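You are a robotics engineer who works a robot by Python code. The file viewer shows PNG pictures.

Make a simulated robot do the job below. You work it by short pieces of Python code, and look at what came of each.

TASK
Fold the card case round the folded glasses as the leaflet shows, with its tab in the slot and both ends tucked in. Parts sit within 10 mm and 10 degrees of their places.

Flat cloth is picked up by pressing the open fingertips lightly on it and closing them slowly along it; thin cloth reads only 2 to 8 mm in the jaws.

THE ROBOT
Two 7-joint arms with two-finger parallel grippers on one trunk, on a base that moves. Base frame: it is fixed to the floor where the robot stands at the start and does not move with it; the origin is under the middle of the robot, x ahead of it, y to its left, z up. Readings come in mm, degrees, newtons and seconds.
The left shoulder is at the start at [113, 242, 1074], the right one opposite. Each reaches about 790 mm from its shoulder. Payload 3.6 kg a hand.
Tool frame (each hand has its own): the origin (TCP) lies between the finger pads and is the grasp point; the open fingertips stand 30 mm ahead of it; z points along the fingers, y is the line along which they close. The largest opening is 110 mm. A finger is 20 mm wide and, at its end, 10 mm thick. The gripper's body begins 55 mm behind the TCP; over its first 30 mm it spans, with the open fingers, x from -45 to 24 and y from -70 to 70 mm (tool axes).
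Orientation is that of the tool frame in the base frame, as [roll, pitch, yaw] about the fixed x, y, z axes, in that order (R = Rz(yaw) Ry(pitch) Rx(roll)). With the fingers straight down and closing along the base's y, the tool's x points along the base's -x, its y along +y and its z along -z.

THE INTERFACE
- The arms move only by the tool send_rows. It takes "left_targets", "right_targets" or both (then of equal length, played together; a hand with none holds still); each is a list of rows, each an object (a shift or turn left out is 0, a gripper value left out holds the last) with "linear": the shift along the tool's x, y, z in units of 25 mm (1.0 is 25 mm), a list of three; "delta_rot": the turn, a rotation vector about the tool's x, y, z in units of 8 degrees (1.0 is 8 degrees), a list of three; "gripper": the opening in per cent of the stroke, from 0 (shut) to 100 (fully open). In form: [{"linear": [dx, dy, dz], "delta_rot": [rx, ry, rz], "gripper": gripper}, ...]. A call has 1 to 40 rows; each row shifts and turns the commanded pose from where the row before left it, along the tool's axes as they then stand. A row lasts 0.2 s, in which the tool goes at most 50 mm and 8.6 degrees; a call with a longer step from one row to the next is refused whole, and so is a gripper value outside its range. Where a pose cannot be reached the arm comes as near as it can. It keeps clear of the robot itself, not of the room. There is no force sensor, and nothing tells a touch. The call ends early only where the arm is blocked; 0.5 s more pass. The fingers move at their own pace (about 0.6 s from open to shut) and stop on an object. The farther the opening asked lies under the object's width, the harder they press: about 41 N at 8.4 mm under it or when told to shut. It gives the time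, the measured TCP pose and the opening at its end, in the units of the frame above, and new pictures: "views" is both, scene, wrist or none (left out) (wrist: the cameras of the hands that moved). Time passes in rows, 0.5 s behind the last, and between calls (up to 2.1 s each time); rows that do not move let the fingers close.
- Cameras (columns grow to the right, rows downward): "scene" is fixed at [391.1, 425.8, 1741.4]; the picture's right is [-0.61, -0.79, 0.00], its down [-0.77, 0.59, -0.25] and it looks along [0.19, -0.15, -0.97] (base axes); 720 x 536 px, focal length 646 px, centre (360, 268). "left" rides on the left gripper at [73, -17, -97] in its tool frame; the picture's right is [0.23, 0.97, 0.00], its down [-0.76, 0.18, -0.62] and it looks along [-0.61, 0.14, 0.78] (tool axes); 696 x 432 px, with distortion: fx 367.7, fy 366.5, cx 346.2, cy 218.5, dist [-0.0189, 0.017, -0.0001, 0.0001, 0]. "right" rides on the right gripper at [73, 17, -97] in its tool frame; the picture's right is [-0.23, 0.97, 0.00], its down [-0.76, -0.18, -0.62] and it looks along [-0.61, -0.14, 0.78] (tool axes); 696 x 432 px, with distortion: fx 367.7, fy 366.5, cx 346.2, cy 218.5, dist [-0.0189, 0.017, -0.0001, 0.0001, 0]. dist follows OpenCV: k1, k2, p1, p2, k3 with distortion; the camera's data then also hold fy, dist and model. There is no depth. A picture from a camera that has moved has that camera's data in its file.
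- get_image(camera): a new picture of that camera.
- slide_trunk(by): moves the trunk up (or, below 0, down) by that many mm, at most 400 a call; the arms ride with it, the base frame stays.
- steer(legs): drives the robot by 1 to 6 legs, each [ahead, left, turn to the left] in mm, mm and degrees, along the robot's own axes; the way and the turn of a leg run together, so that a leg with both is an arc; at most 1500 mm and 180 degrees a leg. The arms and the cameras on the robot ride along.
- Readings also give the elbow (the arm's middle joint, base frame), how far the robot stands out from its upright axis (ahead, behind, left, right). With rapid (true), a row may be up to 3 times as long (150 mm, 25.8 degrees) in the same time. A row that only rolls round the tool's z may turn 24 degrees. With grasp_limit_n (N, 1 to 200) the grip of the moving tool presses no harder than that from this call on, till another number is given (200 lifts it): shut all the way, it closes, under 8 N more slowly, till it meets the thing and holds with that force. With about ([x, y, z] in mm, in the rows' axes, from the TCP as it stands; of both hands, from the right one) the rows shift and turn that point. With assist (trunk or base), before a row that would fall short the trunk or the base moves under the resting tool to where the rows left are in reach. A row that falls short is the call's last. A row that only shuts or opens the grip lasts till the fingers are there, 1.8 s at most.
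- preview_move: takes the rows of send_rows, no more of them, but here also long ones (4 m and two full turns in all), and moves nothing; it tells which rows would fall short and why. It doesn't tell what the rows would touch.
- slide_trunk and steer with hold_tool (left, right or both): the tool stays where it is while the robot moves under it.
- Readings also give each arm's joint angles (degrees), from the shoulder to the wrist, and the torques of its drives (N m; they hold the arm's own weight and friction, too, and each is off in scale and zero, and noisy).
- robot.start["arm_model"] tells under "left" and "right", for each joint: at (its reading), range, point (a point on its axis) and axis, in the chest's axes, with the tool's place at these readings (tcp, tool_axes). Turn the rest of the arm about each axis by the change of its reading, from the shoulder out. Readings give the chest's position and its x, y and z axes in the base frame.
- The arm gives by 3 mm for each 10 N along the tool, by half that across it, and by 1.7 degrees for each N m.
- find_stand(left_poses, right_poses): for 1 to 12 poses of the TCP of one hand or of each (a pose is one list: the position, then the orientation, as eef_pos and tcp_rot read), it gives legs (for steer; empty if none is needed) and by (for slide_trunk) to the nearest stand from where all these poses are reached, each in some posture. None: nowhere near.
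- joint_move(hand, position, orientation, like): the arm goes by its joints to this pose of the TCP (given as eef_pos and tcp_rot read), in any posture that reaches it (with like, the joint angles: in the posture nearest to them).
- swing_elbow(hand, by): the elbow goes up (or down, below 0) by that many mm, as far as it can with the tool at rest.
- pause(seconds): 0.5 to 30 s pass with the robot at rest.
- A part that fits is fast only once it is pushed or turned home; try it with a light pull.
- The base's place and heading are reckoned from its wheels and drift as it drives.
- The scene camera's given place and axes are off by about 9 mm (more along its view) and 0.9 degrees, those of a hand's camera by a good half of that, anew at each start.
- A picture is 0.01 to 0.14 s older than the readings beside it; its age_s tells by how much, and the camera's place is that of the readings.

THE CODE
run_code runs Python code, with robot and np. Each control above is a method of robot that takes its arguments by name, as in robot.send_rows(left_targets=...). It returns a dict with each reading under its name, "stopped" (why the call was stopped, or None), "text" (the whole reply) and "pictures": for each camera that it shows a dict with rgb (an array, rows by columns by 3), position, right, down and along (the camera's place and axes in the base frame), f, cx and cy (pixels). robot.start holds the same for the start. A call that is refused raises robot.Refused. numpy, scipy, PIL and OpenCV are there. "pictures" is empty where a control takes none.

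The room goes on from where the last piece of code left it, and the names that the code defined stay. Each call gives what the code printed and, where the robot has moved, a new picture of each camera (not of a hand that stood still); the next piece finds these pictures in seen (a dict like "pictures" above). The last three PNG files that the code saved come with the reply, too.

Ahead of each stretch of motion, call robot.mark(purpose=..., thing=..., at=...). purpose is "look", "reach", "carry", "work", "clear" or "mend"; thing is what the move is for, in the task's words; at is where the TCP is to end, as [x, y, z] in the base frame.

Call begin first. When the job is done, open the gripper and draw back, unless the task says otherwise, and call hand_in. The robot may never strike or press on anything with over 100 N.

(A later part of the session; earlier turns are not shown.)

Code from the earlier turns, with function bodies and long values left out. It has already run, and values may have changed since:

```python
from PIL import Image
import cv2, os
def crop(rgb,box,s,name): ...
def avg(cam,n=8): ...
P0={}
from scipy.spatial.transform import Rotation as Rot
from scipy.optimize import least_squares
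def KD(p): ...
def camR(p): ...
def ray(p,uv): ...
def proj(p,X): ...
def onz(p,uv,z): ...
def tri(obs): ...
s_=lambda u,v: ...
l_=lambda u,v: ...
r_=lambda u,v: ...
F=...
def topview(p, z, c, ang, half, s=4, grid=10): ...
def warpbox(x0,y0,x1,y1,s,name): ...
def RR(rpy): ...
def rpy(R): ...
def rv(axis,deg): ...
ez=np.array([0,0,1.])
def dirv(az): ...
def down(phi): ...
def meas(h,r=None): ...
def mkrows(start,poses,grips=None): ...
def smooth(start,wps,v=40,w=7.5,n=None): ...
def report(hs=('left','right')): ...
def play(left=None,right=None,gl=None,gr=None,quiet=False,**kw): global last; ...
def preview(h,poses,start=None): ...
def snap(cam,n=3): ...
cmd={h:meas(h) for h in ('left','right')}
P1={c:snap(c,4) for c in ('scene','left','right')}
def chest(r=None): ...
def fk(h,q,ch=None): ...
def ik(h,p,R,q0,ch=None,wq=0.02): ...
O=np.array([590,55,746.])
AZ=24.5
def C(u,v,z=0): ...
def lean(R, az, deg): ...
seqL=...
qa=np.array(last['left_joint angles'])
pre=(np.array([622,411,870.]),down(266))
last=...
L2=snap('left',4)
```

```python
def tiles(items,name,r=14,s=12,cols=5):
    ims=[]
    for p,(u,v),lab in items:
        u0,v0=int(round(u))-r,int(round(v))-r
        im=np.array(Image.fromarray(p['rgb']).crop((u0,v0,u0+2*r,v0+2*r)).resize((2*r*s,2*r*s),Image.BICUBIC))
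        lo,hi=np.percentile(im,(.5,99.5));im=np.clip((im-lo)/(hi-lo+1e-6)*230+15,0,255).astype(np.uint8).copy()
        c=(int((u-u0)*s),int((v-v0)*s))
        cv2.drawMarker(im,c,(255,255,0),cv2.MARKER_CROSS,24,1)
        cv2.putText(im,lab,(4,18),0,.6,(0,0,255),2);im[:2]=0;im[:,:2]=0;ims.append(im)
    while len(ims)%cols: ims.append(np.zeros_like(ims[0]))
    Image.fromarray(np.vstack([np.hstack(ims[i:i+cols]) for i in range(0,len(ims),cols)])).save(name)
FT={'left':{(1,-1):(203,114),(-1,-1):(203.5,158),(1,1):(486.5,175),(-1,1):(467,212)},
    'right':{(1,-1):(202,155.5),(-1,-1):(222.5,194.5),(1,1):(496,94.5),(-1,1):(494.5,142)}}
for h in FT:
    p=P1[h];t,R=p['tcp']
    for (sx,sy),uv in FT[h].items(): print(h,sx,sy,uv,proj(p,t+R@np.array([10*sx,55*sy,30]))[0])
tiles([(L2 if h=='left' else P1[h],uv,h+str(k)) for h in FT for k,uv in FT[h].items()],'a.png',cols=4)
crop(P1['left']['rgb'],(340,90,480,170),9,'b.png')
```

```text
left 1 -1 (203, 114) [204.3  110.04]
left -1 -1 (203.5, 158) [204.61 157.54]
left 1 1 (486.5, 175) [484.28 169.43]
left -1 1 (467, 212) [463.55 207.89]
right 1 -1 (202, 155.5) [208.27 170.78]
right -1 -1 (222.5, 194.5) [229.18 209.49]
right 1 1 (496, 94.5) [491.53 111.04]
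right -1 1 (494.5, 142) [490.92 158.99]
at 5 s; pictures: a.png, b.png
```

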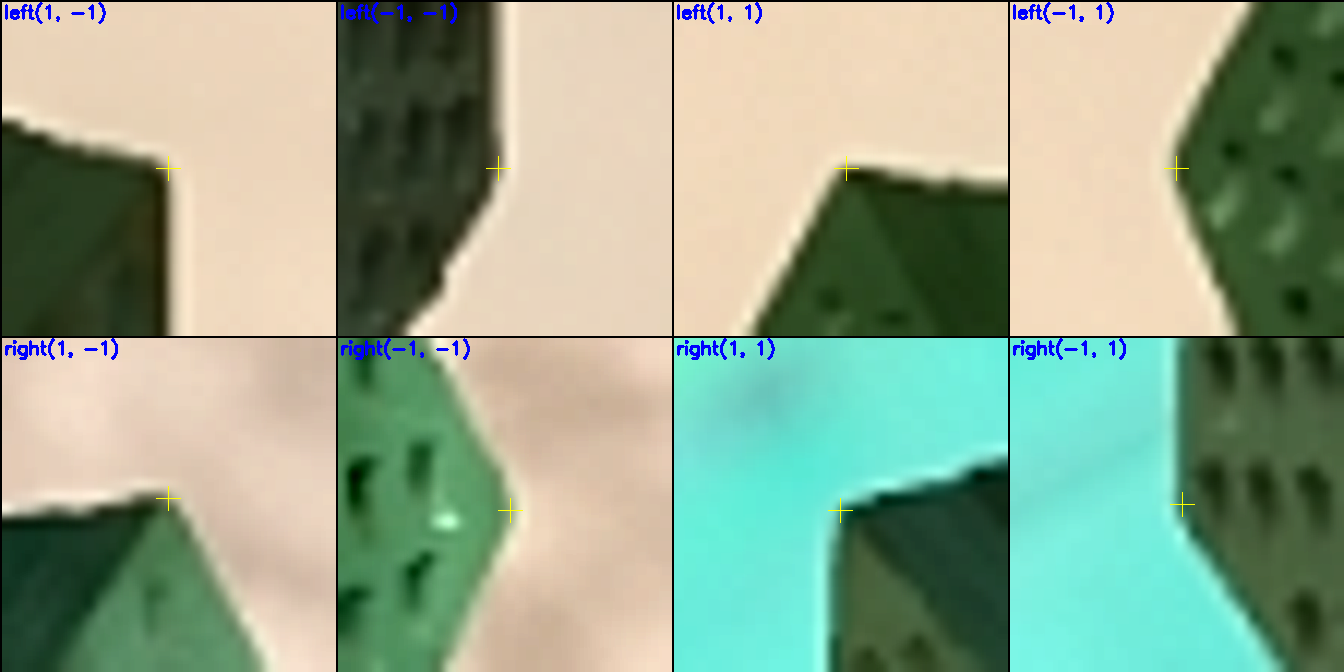

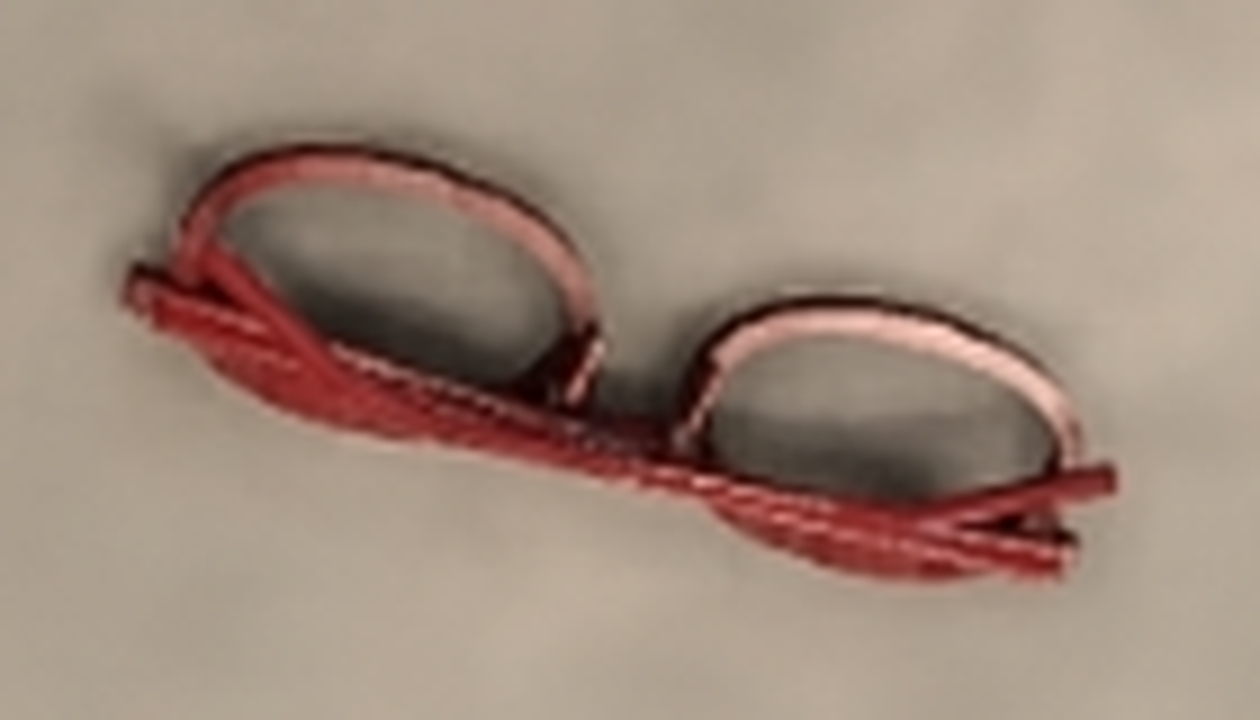

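```python
from scipy.ndimage import map_coordinates
FT={'left':{(1,-1):(203,113.6),(-1,-1):(203.5,159.5),(1,1):(486.2,174.8),(-1,1):(466.6,211.8)},
    'right':{(1,-1):(202.3,155.0),(-1,-1):(223.0,194.4),(1,1):(495.5,94.6),(-1,1):(494.0,143.6)}}
# nominal mounts in tool frame
MT={}
for h in ('left','right'):
    ps=[P0[h],P1[h]]+([L2] if h=='left' else [])
    MT[h]=(np.mean([p['tcp'][1].T@(p['position']-p['tcp'][0]) for p in ps],0),Rot.from_matrix([p['tcp'][1].T@camR(p) for p in ps]).mean().as_matrix())
    print(h,MT[h][0],[ (p['tcp'][1].T@(p['position']-p['tcp'][0])).round(1) for p in ps])
CAL={c:np.zeros(6) for c in ('scene','left','right')}
def cal(p,CALx=None,off=None):
    c=(CALx or CAL)[p['cam']];q=dict(p);R=camR(p);U,_,Vt=np.linalg.svd(R);R=U@Vt
    pos=np.array(p['position'])+R@c[:3];R=R@Rot.from_rotvec(np.radians(c[3:])).as_matrix()
    if off is not None:
        Ro=Rot.from_rotvec(np.radians(off[3:])).as_matrix();pos=Ro@(pos-p['position'])+p['position']+off[:3];R=Ro@R
    q.update(position=pos,right=R[:,0],down=R[:,1],along=R[:,2]);return q
DIM=dict(a=84.,b=41.,Lf=52.,Lb=84.,Ll=51.,bt=38.,Ht=66.5,sv=34.5,sw=2.,sl=17.5,t=1.)
def outline(d):
    a,b,bt=d['a'],d['b'],d['bt'];f=-b-d['Lf'];k=b+d['Lb']+d['Ll'];T=a+d['Ht'];s=-b-d['sv'];w=d['sw'];l=d['sl']
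    # counter-clockwise: material on the left
    return [((-a,f),(a,f)),((a,f),(a,-b)),((a,-bt),(T,0)),((a,b+3),(a,k)),((a,k),(22,k)),((-22,k),(-a,k)),((-a,k),(-a,b+3)),((-T,0),(-a,-bt)),((-a,-b),(-a,f))]
def cw(pose,uvz):
    uvz=np.atleast_2d(uvz);return np.array([pose[0],pose[1],pose[3]])+uvz[:,:1]*dirv(pose[2]-90)+uvz[:,1:2]*dirv(pose[2])+uvz[:,2:3]*ez
def seg3(pose,d,seg,campos):
    A,B=np.array(seg[0],float),np.array(seg[1],float);t=B-A;n=np.array([t[1],-t[0]]);nw=n[0]*dirv(pose[2]-90)+n[1]*dirv(pose[2])
    X=cw(pose,[[*A,0],[*B,0]]);
    if nw@(campos-X.mean(0))<0: X[:,2]+=d['t']
    return X,nw/np.linalg.norm(nw)
def findedges(p,pose,d,rad=5):
    out=[];im=p['rgb'].astype(float);Hh,W=im.shape[:2]
    for i,sg in enumerate(outline(d)):
        X,nw=seg3(pose,d,sg,p['position']);L=np.linalg.norm(X[1]-X[0]);pts=[]
        for s in np.arange(4,L-4,2.5):
            Y=X[0]+(X[1]-X[0])*s/L
            if (Y-p['position'])@p['along']<30 or abs((Y-p['position'])@p['right'])>1.1*((Y-p['position'])@p['along']):continue
            a,b_,c=proj(p,[Y,Y+(X[1]-X[0])/L,Y+nw]);tt=(b_-a)/np.linalg.norm(b_-a);n=np.array([tt[1],-tt[0]]);n*=np.sign(n@(c-a))
            k=np.arange(-rad-3,rad+3.01,.25);xy=a+k[:,None]*n-.5
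            if xy.min()<1 or xy[:,0].max()>W-2 or xy[:,1].max()>Hh-2:continue
            col=np.array([map_coordinates(im[...,ch],[xy[:,1],xy[:,0]],order=1) for ch in range(3)]).T
            i_,o_=col[:5].mean(0),col[-5:].mean(0)
            if not(i_[1]>1.3*i_[0] and i_[2]>.8*i_[1] and i_[1]>75 and o_[0]>o_[1]*.98 and o_[0]>95 and o_[2]>.7*o_[0]):continue
            lv=(i_[0]+o_[0])/2;r=col[:,0];j=np.where((r[:-1]<lv)&(r[1:]>=lv))[0]
            if len(j)!=1:continue
            j=j[0];pts.append(a+(k[j]+.25*(lv-r[j])/(r[j+1]-r[j]))*n)
        if len(pts)>=4: out.append((i,np.array(pts)))
    return out
def und(p,uv):
    K,D=KD(p);return cv2.undistortPoints(np.array(uv,float).reshape(-1,1,2),K,D)[:,0]
def edgeres(p,pose,d,E):
    r=[];ol=outline(d);R=camR(p)
    for i,n in E:
        X,_=seg3(pose,d,ol[i],p['position']);Y=(X-p['position'])@R;l=np.cross(Y[0],Y[1]);l/=np.linalg.norm(l[:2])
        r.append((n@l[:2]+l[2])*p['f']/0.3/np.sqrt(len(n)/2.5))
    return np.concatenate(r) if r else np.zeros(0)
g1=lambda u,v:(315+u/9,165+v/9);g2=lambda u,v:(340+u/9,90+v/9);g3=lambda u,v:(180+u/4,v/4);gs=lambda u,v:(210+u/10,270+v/10)
VIEWS={'s':P0['scene'],'l0':P0['left'],'r0':P0['right'],'l1':P1['left'],'r1':P1['right'],'l2':L2}
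PT={'tipL':{'l0':g1(1020,483),'l1':g2(1114,478),'l2':g3(658,918),'s':gs(214,699)},
    'tipR':{'l1':g2(205,255),'l2':g3(878,196),'s':gs(905,213)},
    'hinR':{'l0':g1(172,333),'l1':g2(132,290),'l2':g3(757,92),'s':gs(905,150)},
    'hinL':{'l0':g1(978,540),'l1':g2(1066,562),'l2':g3(575,890),'s':gs(152,635)}}
PTS={k:1.0 for k in PT}
for k,f in F.items():
    PT[k]={{'scene':'s','left':'l0','right':'r0'}[c]:uv for c,uv in f.items()};PTS[k]=1.
PT['E'].update(l1=(34,80),r1=(419,111));PT['I'].update(l1=(217,158.5),r1=(591,118));PT['J'].update(r1=(469,184));PT['H'].update(r1=(355,117));PT['D'].update(r1=(383,58))
X0={k:tri([(VIEWS[v],uv) for v,uv in o.items()])[0] for k,o in PT.items()}
POSE=np.array([590,55,24.5,745.]);FG=np.array([10.,0,30.]);OFF={v:np.zeros(6) for v in VIEWS};B0=np.zeros(3);EDG={}
FOBS=[(P1[h],FT[h]) for h in FT]
def bundle(usepts=True,extra=None):
    global POSE,FG,B0
    dk=list(DIM);vk=[v for v in VIEWS if VIEWS[v]['cam']!='scene'];pk=list(PT);D0=dict(a=84.,b=41.,Lf=52.,Lb=84.,Ll=51.,bt=38.,Ht=66.5,sv=34.5,sw=2.,sl=17.5,t=1.)
    def unpack(x):
        i=0;c={}
        for k in ('scene','left','right'):c[k]=x[i:i+6];i+=6
        po=x[i:i+4];i+=4;fg=x[i:i+3];i+=3;b0=x[i:i+3];i+=3;d=dict(zip(dk,x[i:i+len(dk)]));i+=len(dk);o={}
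        for k in vk:o[k]=x[i:i+6];i+=6
        X={k:x[i+3*j:i+3*j+3] for j,k in enumerate(pk)};return c,po,fg,b0,d,o,X
    def cams(c,b0,o):
        cs={}
        for v,p in VIEWS.items():
            q=cal(p,c,o.get(v))
            if v in('l0','r0'):
                Rb=rv(ez,b0[2]+1e-9);q.update(position=Rb@q['position']+[b0[0],b0[1],0],right=Rb@q['right'],down=Rb@q['down'],along=Rb@q['along'])
            cs[v]=q
        return cs
    def f(x):
        c,po,fg,b0,d,o,X=unpack(x);cs=cams(c,b0,o)
        r=[c['scene']/[8,8,12,.8,.8,.8],c['left']/[4,4,4,.5,.5,.5],c['right']/[4,4,4,.5,.5,.5],(fg-[10,0,30])/[.7,.5,.5],b0/[2.5,2.5,.3],[(d[k]-D0[k])/(.5 if k=='t' else 2) for k in dk]]
        r+=[o[k]/[.4,.4,.4,.07,.07,.07] for k in vk]
        for k in pk:
            for v,uv in PT[k].items(): r.append((proj(cs[v],X[k])[0]-uv)/PTS[k])
            if k in F: r.append([(X[k][2]-po[3]-.5)/.7])
        for p,ft in FOBS:
            q=cal(p,c);t,R=p['tcp']
            for (sx,sy),uv in ft.items(): r.append((proj(q,t+R@np.array([fg[0]*sx,(p['w']/2+fg[1])*sy,fg[2]]))[0]-uv)/.6)
        for v,E in EDG.items(): r.append(edgeres(cs[v],po,d,E))
        if extra: r.append(extra(po))
        return np.concatenate(r)
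    x0=np.concatenate([CAL['scene'],CAL['left'],CAL['right'],POSE,FG,B0,[DIM[k] for k in dk]]+[OFF.get(k,np.zeros(6)) for k in vk]+[X0[k] for k in pk])
    s=least_squares(f,x0,loss='soft_l1',max_nfev=15);c,POSE,FG,B0,d,o,X=unpack(s.x);CAL.update(c);DIM.update(d);OFF.update(o);X0.update(X)
    sd=np.sqrt(np.diag(np.linalg.pinv(s.jac.T@s.jac)))
    print('cost',round(s.cost,1),len(s.fun),'pose',POSE,sd[18:22],'fg',FG,'b0',B0);print(CAL);print({k:round(float(v),2) for k,v in DIM.items()})
    return cams(c,B0,o)
cs=bundle()
for it in range(2):
    EDG={v:[(i,und(cs[v],q)) for i,q in findedges(cs[v],POSE,DIM,3)] for v in VIEWS}
    print({v:[(i,len(q)) for i,q in e] for v,e in EDG.items()})
    cs=bundle()
for k in X0:print(k,X0[k])
```

```text
left [ 72.13 -17.11 -97.8 ] [array([ 72.3, -16.5, -97.3]), array([ 72.1, -16.7, -98.3]), array([ 72. , -18.1, -97.8])]
right [ 71.92  16.33 -96.86] [array([ 72. ,  16.4, -97.1]), array([ 71.9,  16.3, -96.6])]
code13:101: RuntimeWarning: invalid value encountered in sqrt
  sd=np.sqrt(np.diag(np.linalg.pinv(s.jac.T@s.jac)))
cost 86.4 194 pose [590.    55.    24.5  749.64] [0.    nan 0.   4.66] fg [ 9.79  1.16 30.03] b0 [-1.   -0.06 -0.12]
{'scene': array([ 0.05, -0.04,  0.57, -0.6 , -0.19, -0.03]), 'left': array([ 1.44, -1.5 , -1.42, -0.22, -0.62,  0.02]), 'right': array([ 1.05,  4.53,  1.89, -0.56, -0.06, -0.4 ])}
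{'a': 84.0, 'b': 41.0, 'Lf': 52.0, 'Lb': 84.0, 'Ll': 51.0, 'bt': 38.0, 'Ht': 66.5, 'sv': 34.5, 'sw': 2.0, 'sl': 17.5, 't': 1.0}
{'s': [(0, 62), (2, 24), (3, 21), (4, 19), (5, 22), (6, 49), (7, 27), (8, 17)], 'l0': [(0, 49), (5, 22), (6, 30), (7, 18)], 'r0': [(0, 62), (2, 24), (4, 15), (5, 6)], 'l1': [], 'r1': [(0, 6), (2, 24), (4, 19)], 'l2': []}
cost 20.4 710 pose [583.22  64.44  24.87 750.48] [1.54 1.19 0.17 3.1 ] fg [ 9.69  0.63 29.93] b0 [-1.09 -0.13 -0.01]
{'scene': array([ 4.45,  5.96,  5.07, -0.41, -0.48, -0.52]), 'left': array([ 1.29, -0.76,  0.13,  0.26, -0.51, -0.36]), 'right': array([-0.1 ,  4.38,  3.06, -0.5 ,  0.38, -0.51])}
{'a': 82.71, 'b': 39.9, 'Lf': 51.32, 'Lb': 83.67, 'Ll': 50.67, 'bt': 38.22, 'Ht': 66.56, 'sv': 34.5, 'sw': 2.0, 'sl': 17.5, 't': 0.97}
{'s': [(0, 63), (1, 18), (2, 28), (3, 50), (4, 22), (5, 22), (6, 50), (7, 28), (8, 18)], 'l0': [(0, 52), (2, 9), (3, 9), (5, 22), (6, 31), (7, 28), (8, 18)], 'r0': [(0, 63), (1, 18), (2, 27), (3, 50), (4, 22), (7, 27), (8, 18)], 'l1': [(3, 44), (5, 7), (6, 35)], 'r1': [(1, 18), (2, 28), (3, 50), (4, 22), (6, 50)], 'l2': []}
cost 20.9 1141 pose [583.94  63.88  24.87 747.06] [1.27 0.89 0.11 2.21] fg [ 9.6   0.21 29.95] b0 [-1.47 -0.91  0.  ]
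{'scene': array([ 5.76, 10.04,  5.56, -0.19, -0.58, -0.55]), 'left': array([ 0.77, -0.89,  1.36,  0.28, -0.35, -0.25]), 'right': array([ 0.23,  4.22,  4.17, -0.48,  0.27, -0.54])}
{'a': 82.75, 'b': 40.12, 'Lf': 51.14, 'Lb': 83.98, 'Ll': 50.98, 'bt': 38.29, 'Ht': 66.78, 'sv': 34.5, 'sw': 2.0, 'sl': 17.5, 't': 1.11}
tipL [608.06 507.51 760.86]
tipR [601.11 378.55 773.05]
hinR [616.41 373.1  751.57]
hinL [623.75 508.8  754.73]
A [466.71 100.6  747.52]
B [536.22 -49.23 747.58]
C [514.31 122.92 747.54]
D [584.65 -27.38 747.62]
E [655.46   6.55 747.41]
G [521.03 198.85 747.62]
H [646.84 -71.47 747.63]
I [708.17 212.39 747.59]
J [777.22  63.32 747.72]
s1 [509.55  48.51 747.69]
s2 [524.46  16.79 747.61]
at 5 s; pictures: none, as the robot has not moved
```

```python
ZT=747.
Image.fromarray(topview(cal(L2),ZT+2.5,(615,440),0,(85,45),10)).save('a.png')
```

```text
at 5 s; pictures: a.png
```

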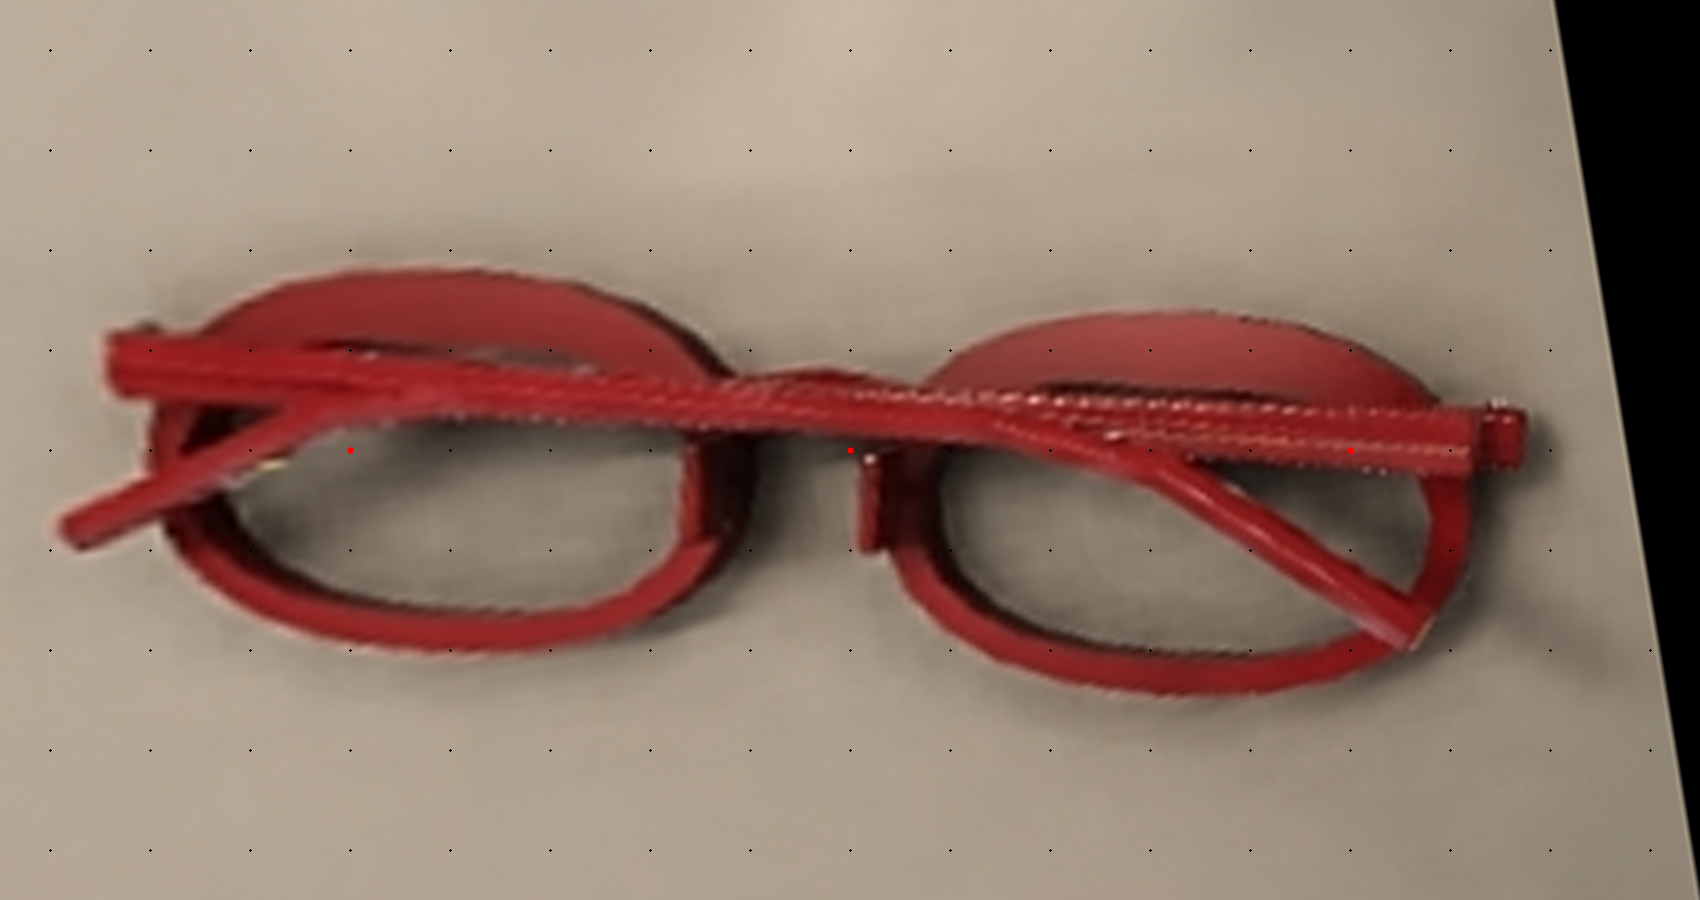

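```python
g=(np.array([610.3,408,783.]),down(266.6))
robot.mark(purpose='reach',thing='glasses',at=[610,408,778])
play(left=smooth(cmd['left'],[g],v=25),gl=58)
L3=snap('left',3)
Image.fromarray(topview(cal(L3),ZT+2.5,(615,440),0,(85,45),10)).save('a.png')
crop(L3['rgb'],(220,0,520,280),4,'b.png')
print(last['left_joint torques'])
```

```text
left pos [612.1 409.  781.2] err [ 1.8  1.  -1.8] roterr [-0.09  0.21 -0.1 ] w 57.8 q [96.3, 71.3, -97.2, 102.1, 110.4, -89.9, 144.5] elbow [359.0, 529.6, 1047.7]
[8.33, 1.0, 5.46, 1.17, -0.08, -0.11, -0.03]
at 8 s; pictures: scene, left, a.png, b.png
```

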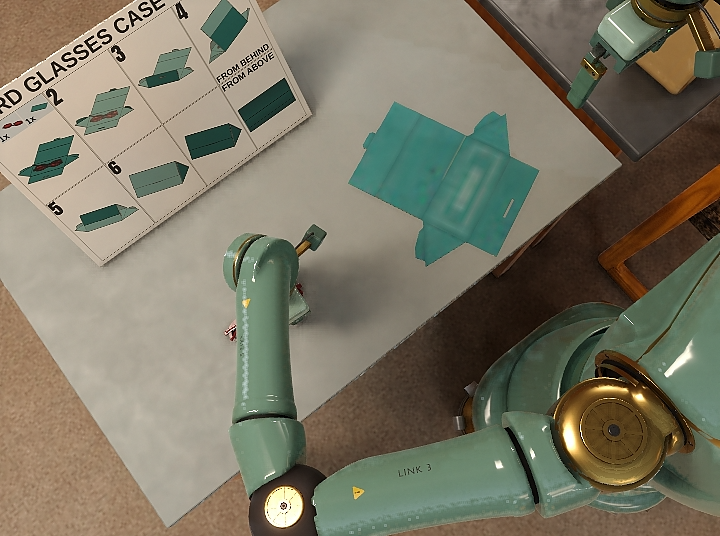

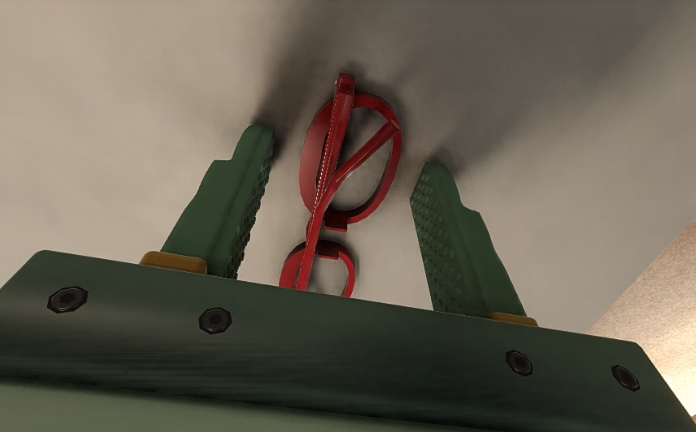

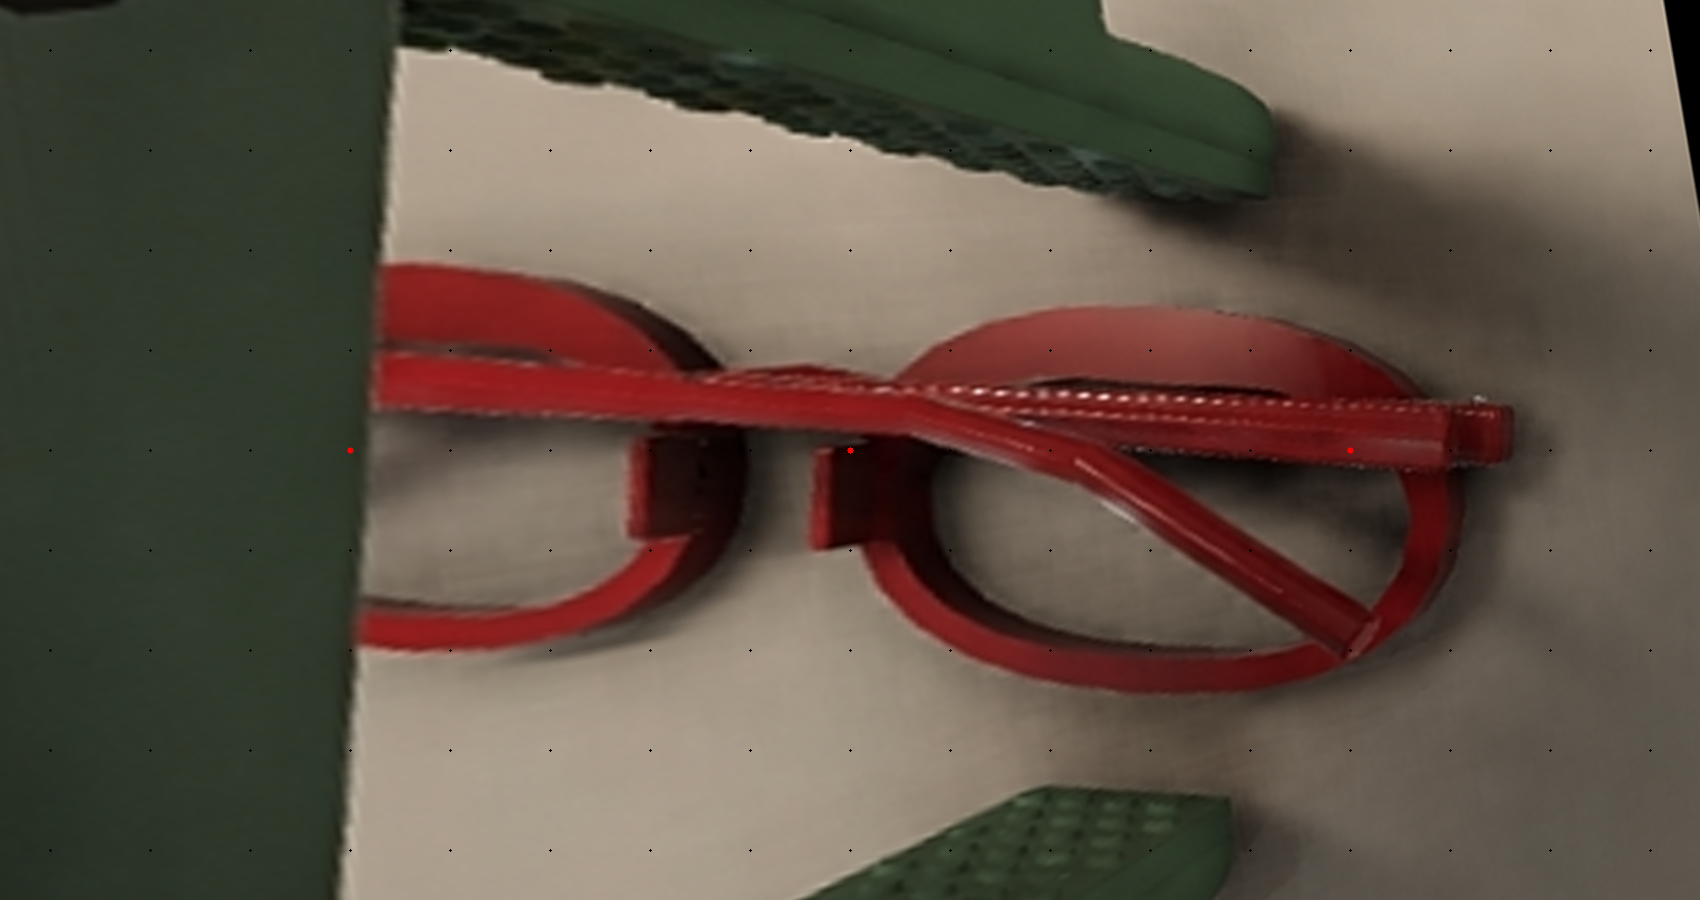

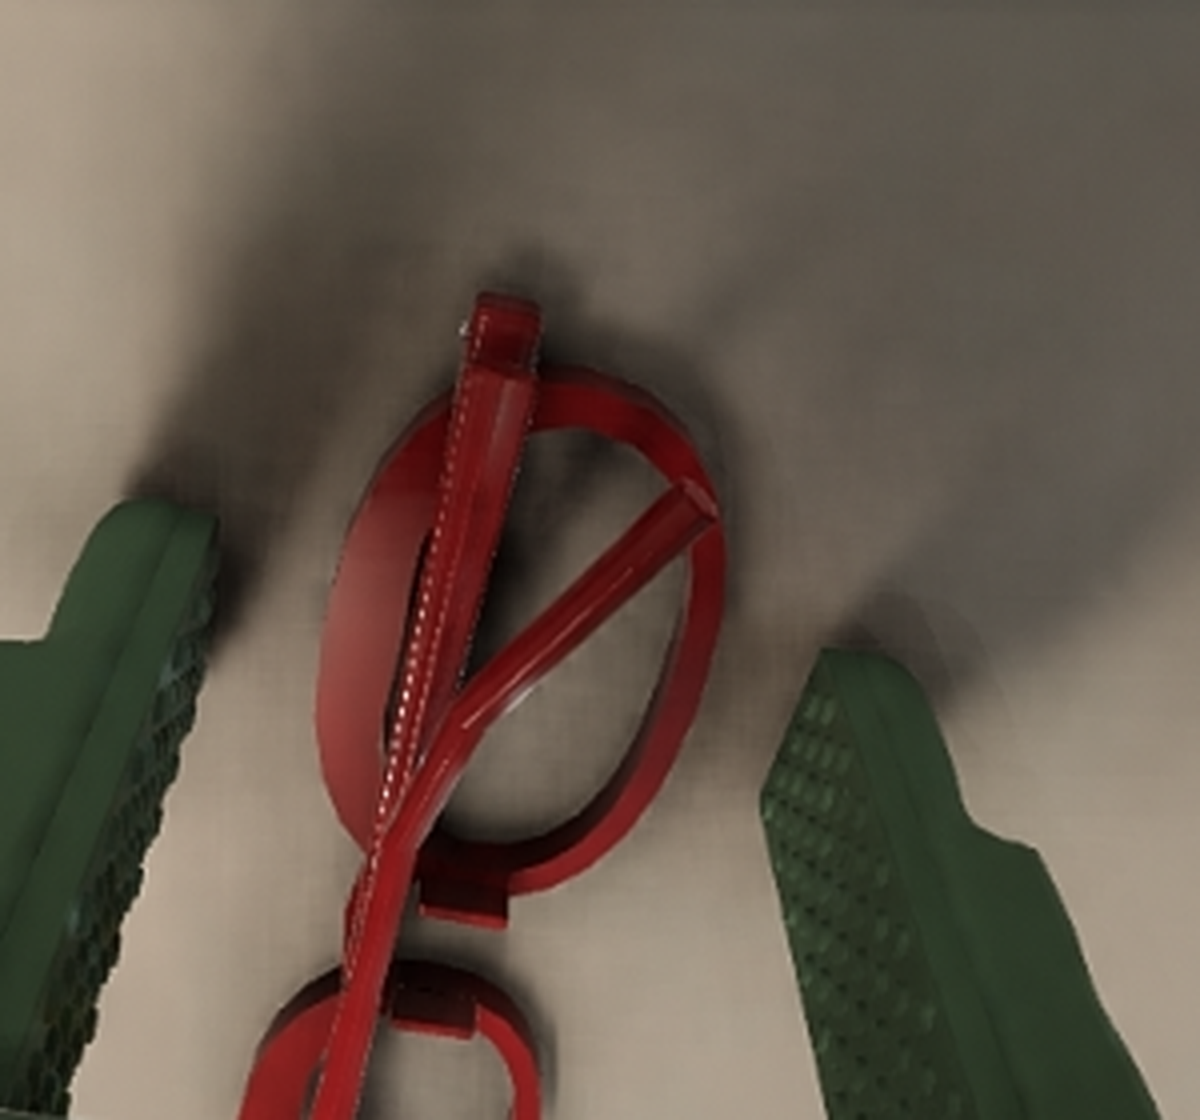

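```python
Rr=snap('right',1)
for n,p in (('l0',P0['left']),('l1',P1['left']),('l2',L2),('l3',L3),('r0',P0['right']),('r1',P1['right']),('r3',Rr)):
    t,R=p['tcp'];print(n,p['position'],t,R.T@(p['position']-t),np.degrees(Rot.from_matrix(R.T@camR(p)).as_rotvec()),np.round(p['along']*100,2))
print(robot.get_image(camera='left').keys())
print(last['text'])
```

```text
l0 [ 322.1  323.9 1168.9] [ 394.4  340.5 1071.6] [ 72.33 -16.47 -97.3 ] [-32.62 -25.77  73.79] [ 60.72  14.39 -78.13]
l1 [ 441.9  323.9 1169.7] [ 513.9  340.9 1071.4] [ 72.06 -16.75 -98.3 ] [-32.49 -25.77  73.8 ] [ 60.6   14.35 -78.24]
l2 [633.6 337.4 969. ] [620.9 410.3 871. ] [ 72.01 -18.1  -97.81] [-32.61 -25.6   73.8 ] [ -9.93  61.27 -78.41]
l3 [624.  335.4 879.9] [612.1 409.  781.2] [ 72.91 -16.03 -98.63] [-32.62 -25.8   73.69] [-10.86  61.43 -78.16]
r0 [ 336.1  -39.2 1177.5] [ 407.9  -55.4 1080.2] [ 71.97  16.37 -97.15] [-27.31 -34.67  98.65] [ 60.58 -14.21 -78.28]
r1 [ 456.3  -39.  1178.2] [ 528.2  -55.  1081.6] [ 71.87  16.29 -96.57] [-27.31 -34.58  98.7 ] [ 60.68 -14.02 -78.25]
r3 [ 456.2  -38.4 1178.8] [ 530.1  -54.9 1079.6] [ 74.04  16.8  -99.04] [-27.31 -34.66  98.66] [ 60.59 -14.1  -78.3 ]
dict_keys(['stopped', 'text', 'taken', 'pictures'])
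t: 7.6
left_eef_pos: [612.1, 409.0, 781.2]
left_tcp_rot: [179.8, -0.1, -93.5]
left_gripper_width: 57.8
left_joint angles: [96.3, 71.3, -97.2, 102.1, 110.4, -89.9, 144.5]
left_joint torques: [8.33, 1.0, 5.46, 1.17, -0.08, -0.11, -0.03]
left_elbow: [359.0, 529.6, 1047.7]
right_eef_pos: [530.1, -54.9, 1079.6]
right_tcp_rot: [179.9, -0.1, -179.9]
right_gripper_width: 109.8
right_joint angles: [139.2, 23.6, -89.8, 108.0, -93.8, 114.2, -132.2]
right_joint torques: [13.68, -0.32, 7.94, -3.63, -0.05, -0.05, 0.06]
right_elbow: [481.1, -338.5, 1235.7]
left joints allow a turn about the tool's z of: [320.0, -30.0]
trunk travel left (down, up): [-192.0, 571.0]
robot x, y, heading: [121.1, -1.2, 0.5]
stands out: [550.0, 277.0, 594.0, 394.0]
chest position: [217.1, -0.1, 1076.9]
chest axes: [[0.9647, 0.002, -0.2635], [-0.0021, 1.0, -0.0002], [0.2635, 0.0007, 0.9647]]
at 8 s; pictures: none, as the robot has not moved
```

```python
for h in ('left','right'): MT[h]=(np.array([72.6,-16.9 if h=='left' else 16.9,-97.6]),MT[h][1])
def tcp_from_cam(p):
    R=camR(p);U,_,Vt=np.linalg.svd(R);R=U@Vt@MT[p['cam']][1].T;return p['position']-R@MT[p['cam']][0],R
g=(np.array([609.6,407,778.8]),down(266.6))
play(left=[((cmd['left'][0]+g[0])/2,g[1]),g,g,g,g,g,g],gl=[None,None,0],grasp_limit_n=14)
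L4=snap('left',2);print(tcp_from_cam(L4)[0],last['left_joint torques'])
crop(L4['rgb'],(220,0,520,280),4,'b.png')
```

```text
left pos [610.9 407.4 780. ] err [1.3 0.4 1.2] roterr [ 0.   0.  -0.1] w 36.9 q [96.0, 71.4, -97.2, 102.1, 109.9, -89.4, 144.5] elbow [357.2, 529.2, 1048.2]
[610.5  407.81 779.93] [7.09, 1.02, 4.47, 0.7, -0.17, 0.03, -0.06]
at 11 s; pictures: scene, left, b.png
```

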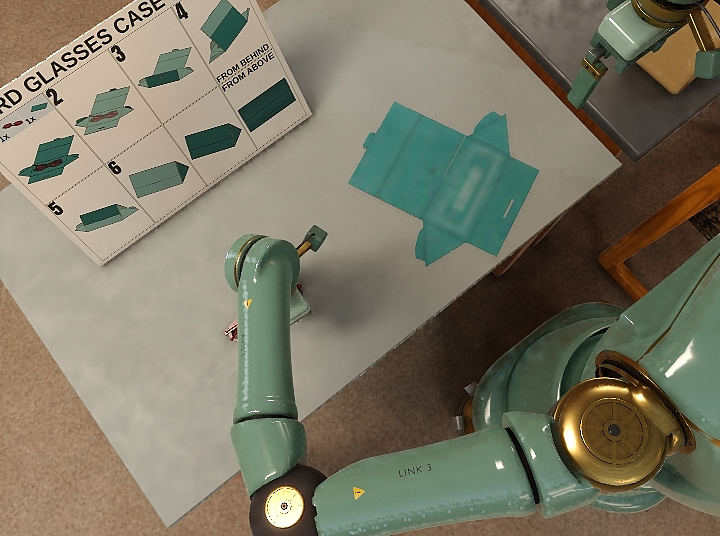

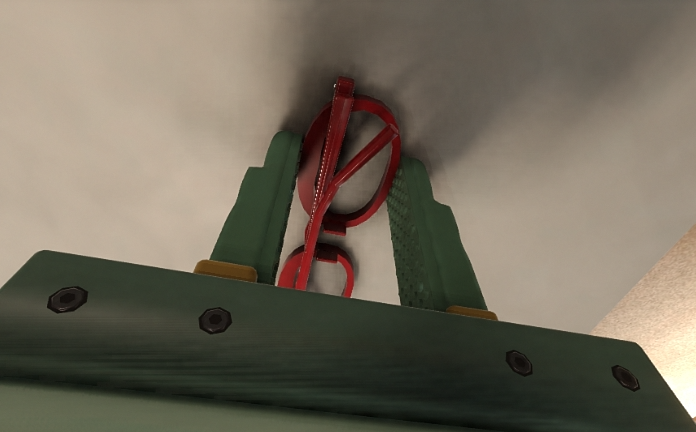

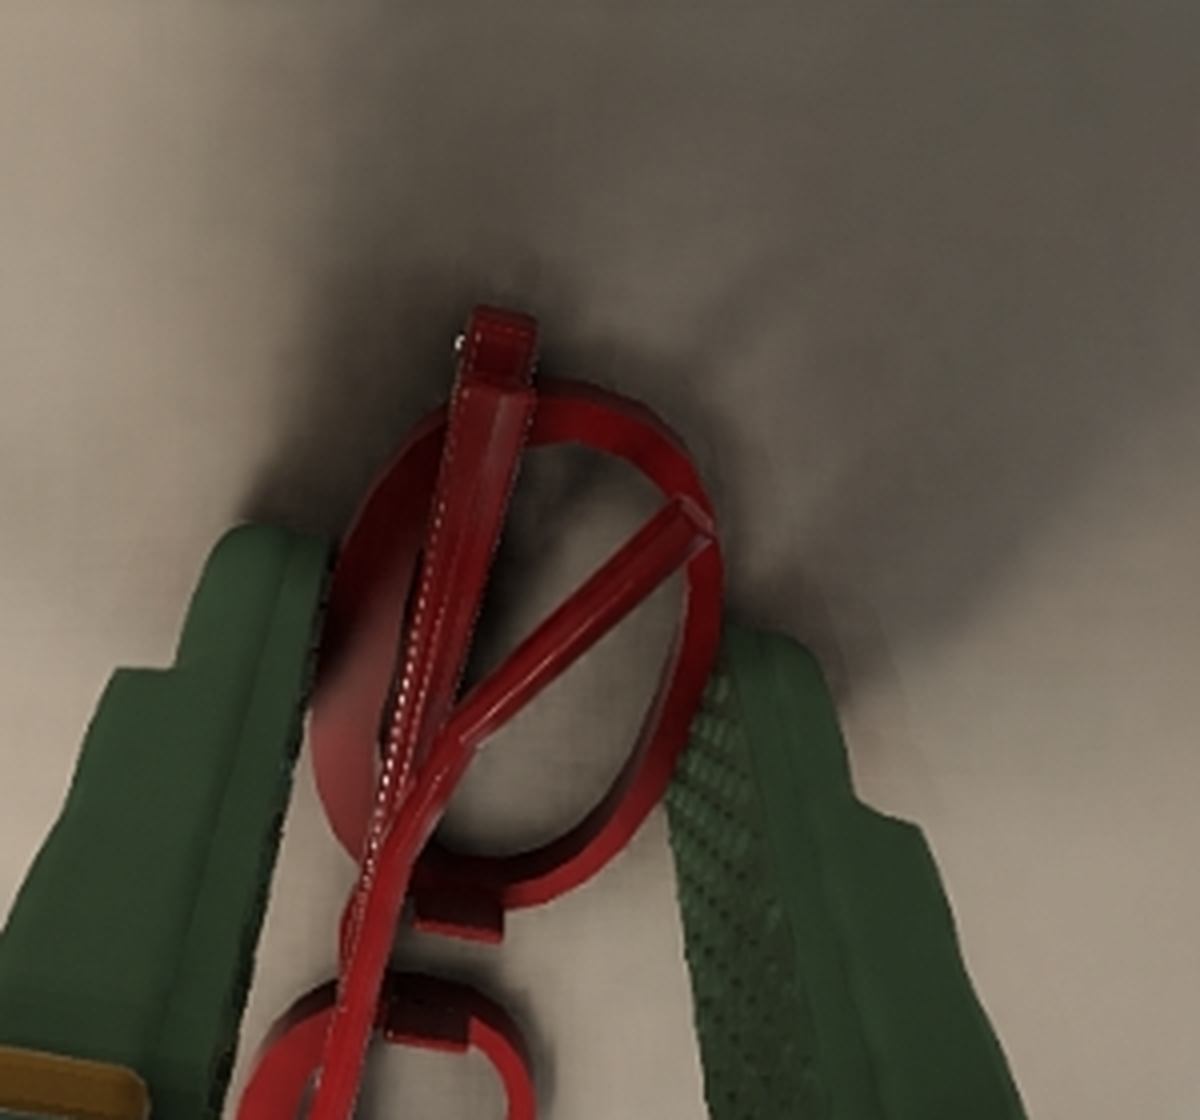

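```python
ZT=750.
cs=bundle(extra=lambda po:[(po[3]-750)/.4])
O=np.array([POSE[0],POSE[1],ZT]);AZ=POSE[2]
up=(cmd['left'][0]+[0,-5,45],down(264))
over=(C(-36,0,30+28),down(AZ+90))
mid=(np.array([600,250,845.]),down(190))
pa=smooth(cmd['left'],[up,mid,over],v=35)
preview('left',pa)
robot.mark(purpose='carry',thing='glasses',at=C(-36,0,31).tolist())
play(left=pa)
L5=snap('left',3);print(tcp_from_cam(L5)[0]-cmd['left'][0],last['left_joint torques'])
Image.fromarray(topview(cal(L5),ZT+1,O,AZ,(130,110),5)).save('a.png')
```

```text
cost 21.7 1142 pose [583.24  64.37  24.88 749.91] [1.16 0.8  0.11 0.41] fg [ 9.67  0.58 29.83] b0 [-1.11 -1.02  0.01]
{'scene': array([ 6.  ,  8.58,  5.3 , -0.26, -0.57, -0.54]), 'left': array([ 0.91, -0.79,  0.26,  0.23, -0.4 , -0.28]), 'right': array([-0.09,  4.46,  3.08, -0.49,  0.37, -0.49])}
{'a': 82.48, 'b': 39.89, 'Lf': 51.16, 'Lb': 83.8, 'Ll': 50.8, 'bt': 38.24, 'Ht': 66.7, 'sv': 34.5, 'sw': 2.0, 'sl': 17.5, 't': 1.2}
every row is in reach
left pos [567.9  97.4 807.7] err [-0.19  0.37 -0.3 ] roterr [0.05 0.13 0.02] w 36.9 q [90.5, 31.3, -88.4, 114.7, 111.5, -109.3, 53.3] elbow [505.0, 378.8, 1007.2]
[-0.12  1.04 -0.71] [9.86, 0.53, 5.5, 2.39, -0.09, -0.06, -0.07]
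at 16 s; pictures: scene, left, a.png
```

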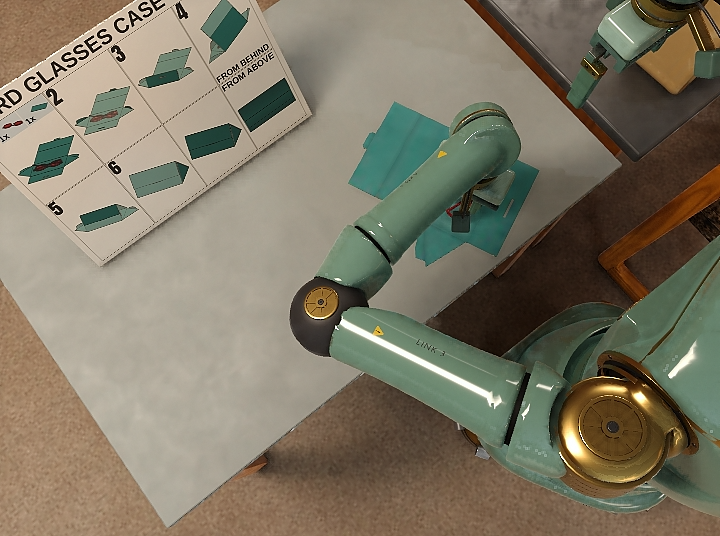

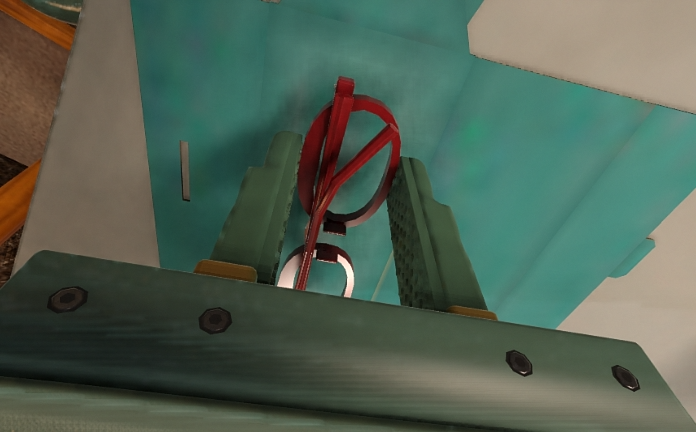

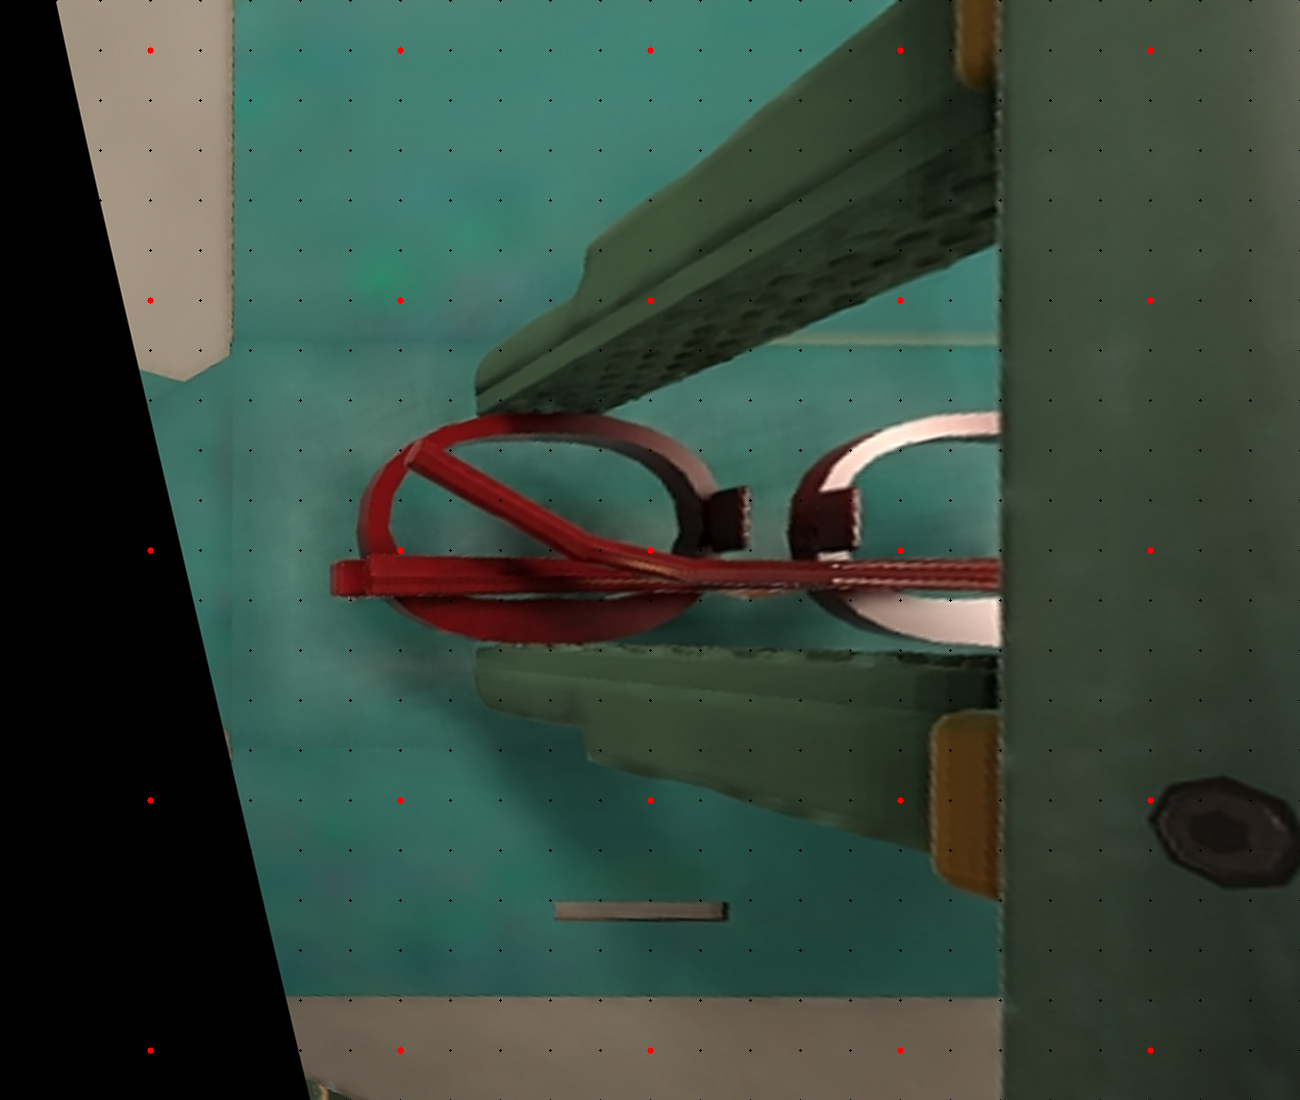

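```python
O=C(-1.3,1.3,0)
pl=(C(-36,0,31.6),down(AZ+90))
robot.mark(purpose='carry',thing='glasses',at=pl[0].tolist())
pa=smooth(cmd['left'],[pl],v=12)
play(left=pa+[pl]*3,gl=[None]*(len(pa)+1)+[50])
L6=snap('left',2);print(tcp_from_cam(L6)[0]-cmd['left'][0],last['left_joint torques'])
def earframe(sg):
    h0=C(sg*82.5,38.2);h1=C(sg*149.2,0);t=(h1-h0)/np.linalg.norm(h1-h0);n=np.cross(t,ez)*(-sg);return h0,t,n
h0,t,n=earframe(-1);print(t,n)
phi=np.degrees(np.arctan2(t[1],t[0]))
hov=(h0+48*t+(-2.5)*n+(30+14)*ez,down(phi))
robot.mark(purpose='reach',thing='left ear of the card case',at=hov[0].tolist())
play(left=smooth(cmd['left'],[(C(-40,0,68),down(AZ+92)),(C(-85,8,72),down(AZ+106)),hov],v=25))
L7=snap('left',3);print(tcp_from_cam(L7)[0]-cmd['left'][0],last['left_joint torques'])
Image.fromarray(topview(cal(L7),ZT+1,h0+40*t,phi-90,(70,60),10)).save('a.png')
Image.fromarray(topview(cal(L6),ZT+1,O,AZ,(130,110),5)).save('b.png')
```

```text
left pos [569.   98.9 781.7] err [0.28 0.14 0.1 ] roterr [0.01 0.22 0.22] w 49.9 q [86.8, 31.2, -89.0, 113.2, 106.7, -107.3, 51.3] elbow [501.4, 380.1, 990.2]
[-1.12  0.8   0.97] [9.67, 0.12, 4.86, 2.32, -0.12, -0.08, -0.06]
[-0.82  0.58  0.  ] [ 0.58  0.82 -0.  ]
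left pos [543.7 181.4 793.4] err [ 0.49 -1.32 -0.6 ] roterr [-0.16  0.12  0.22] w 50.0 q [89.4, 48.2, -90.8, 125.2, 106.8, -103.6, 74.8] elbow [453.5, 455.0, 1012.8]
[ 0.11  0.56 -0.86] [8.66, 1.04, 4.68, 2.7, -0.11, -0.04, -0.05]
at 19 s; pictures: scene, left, a.png, b.png
```

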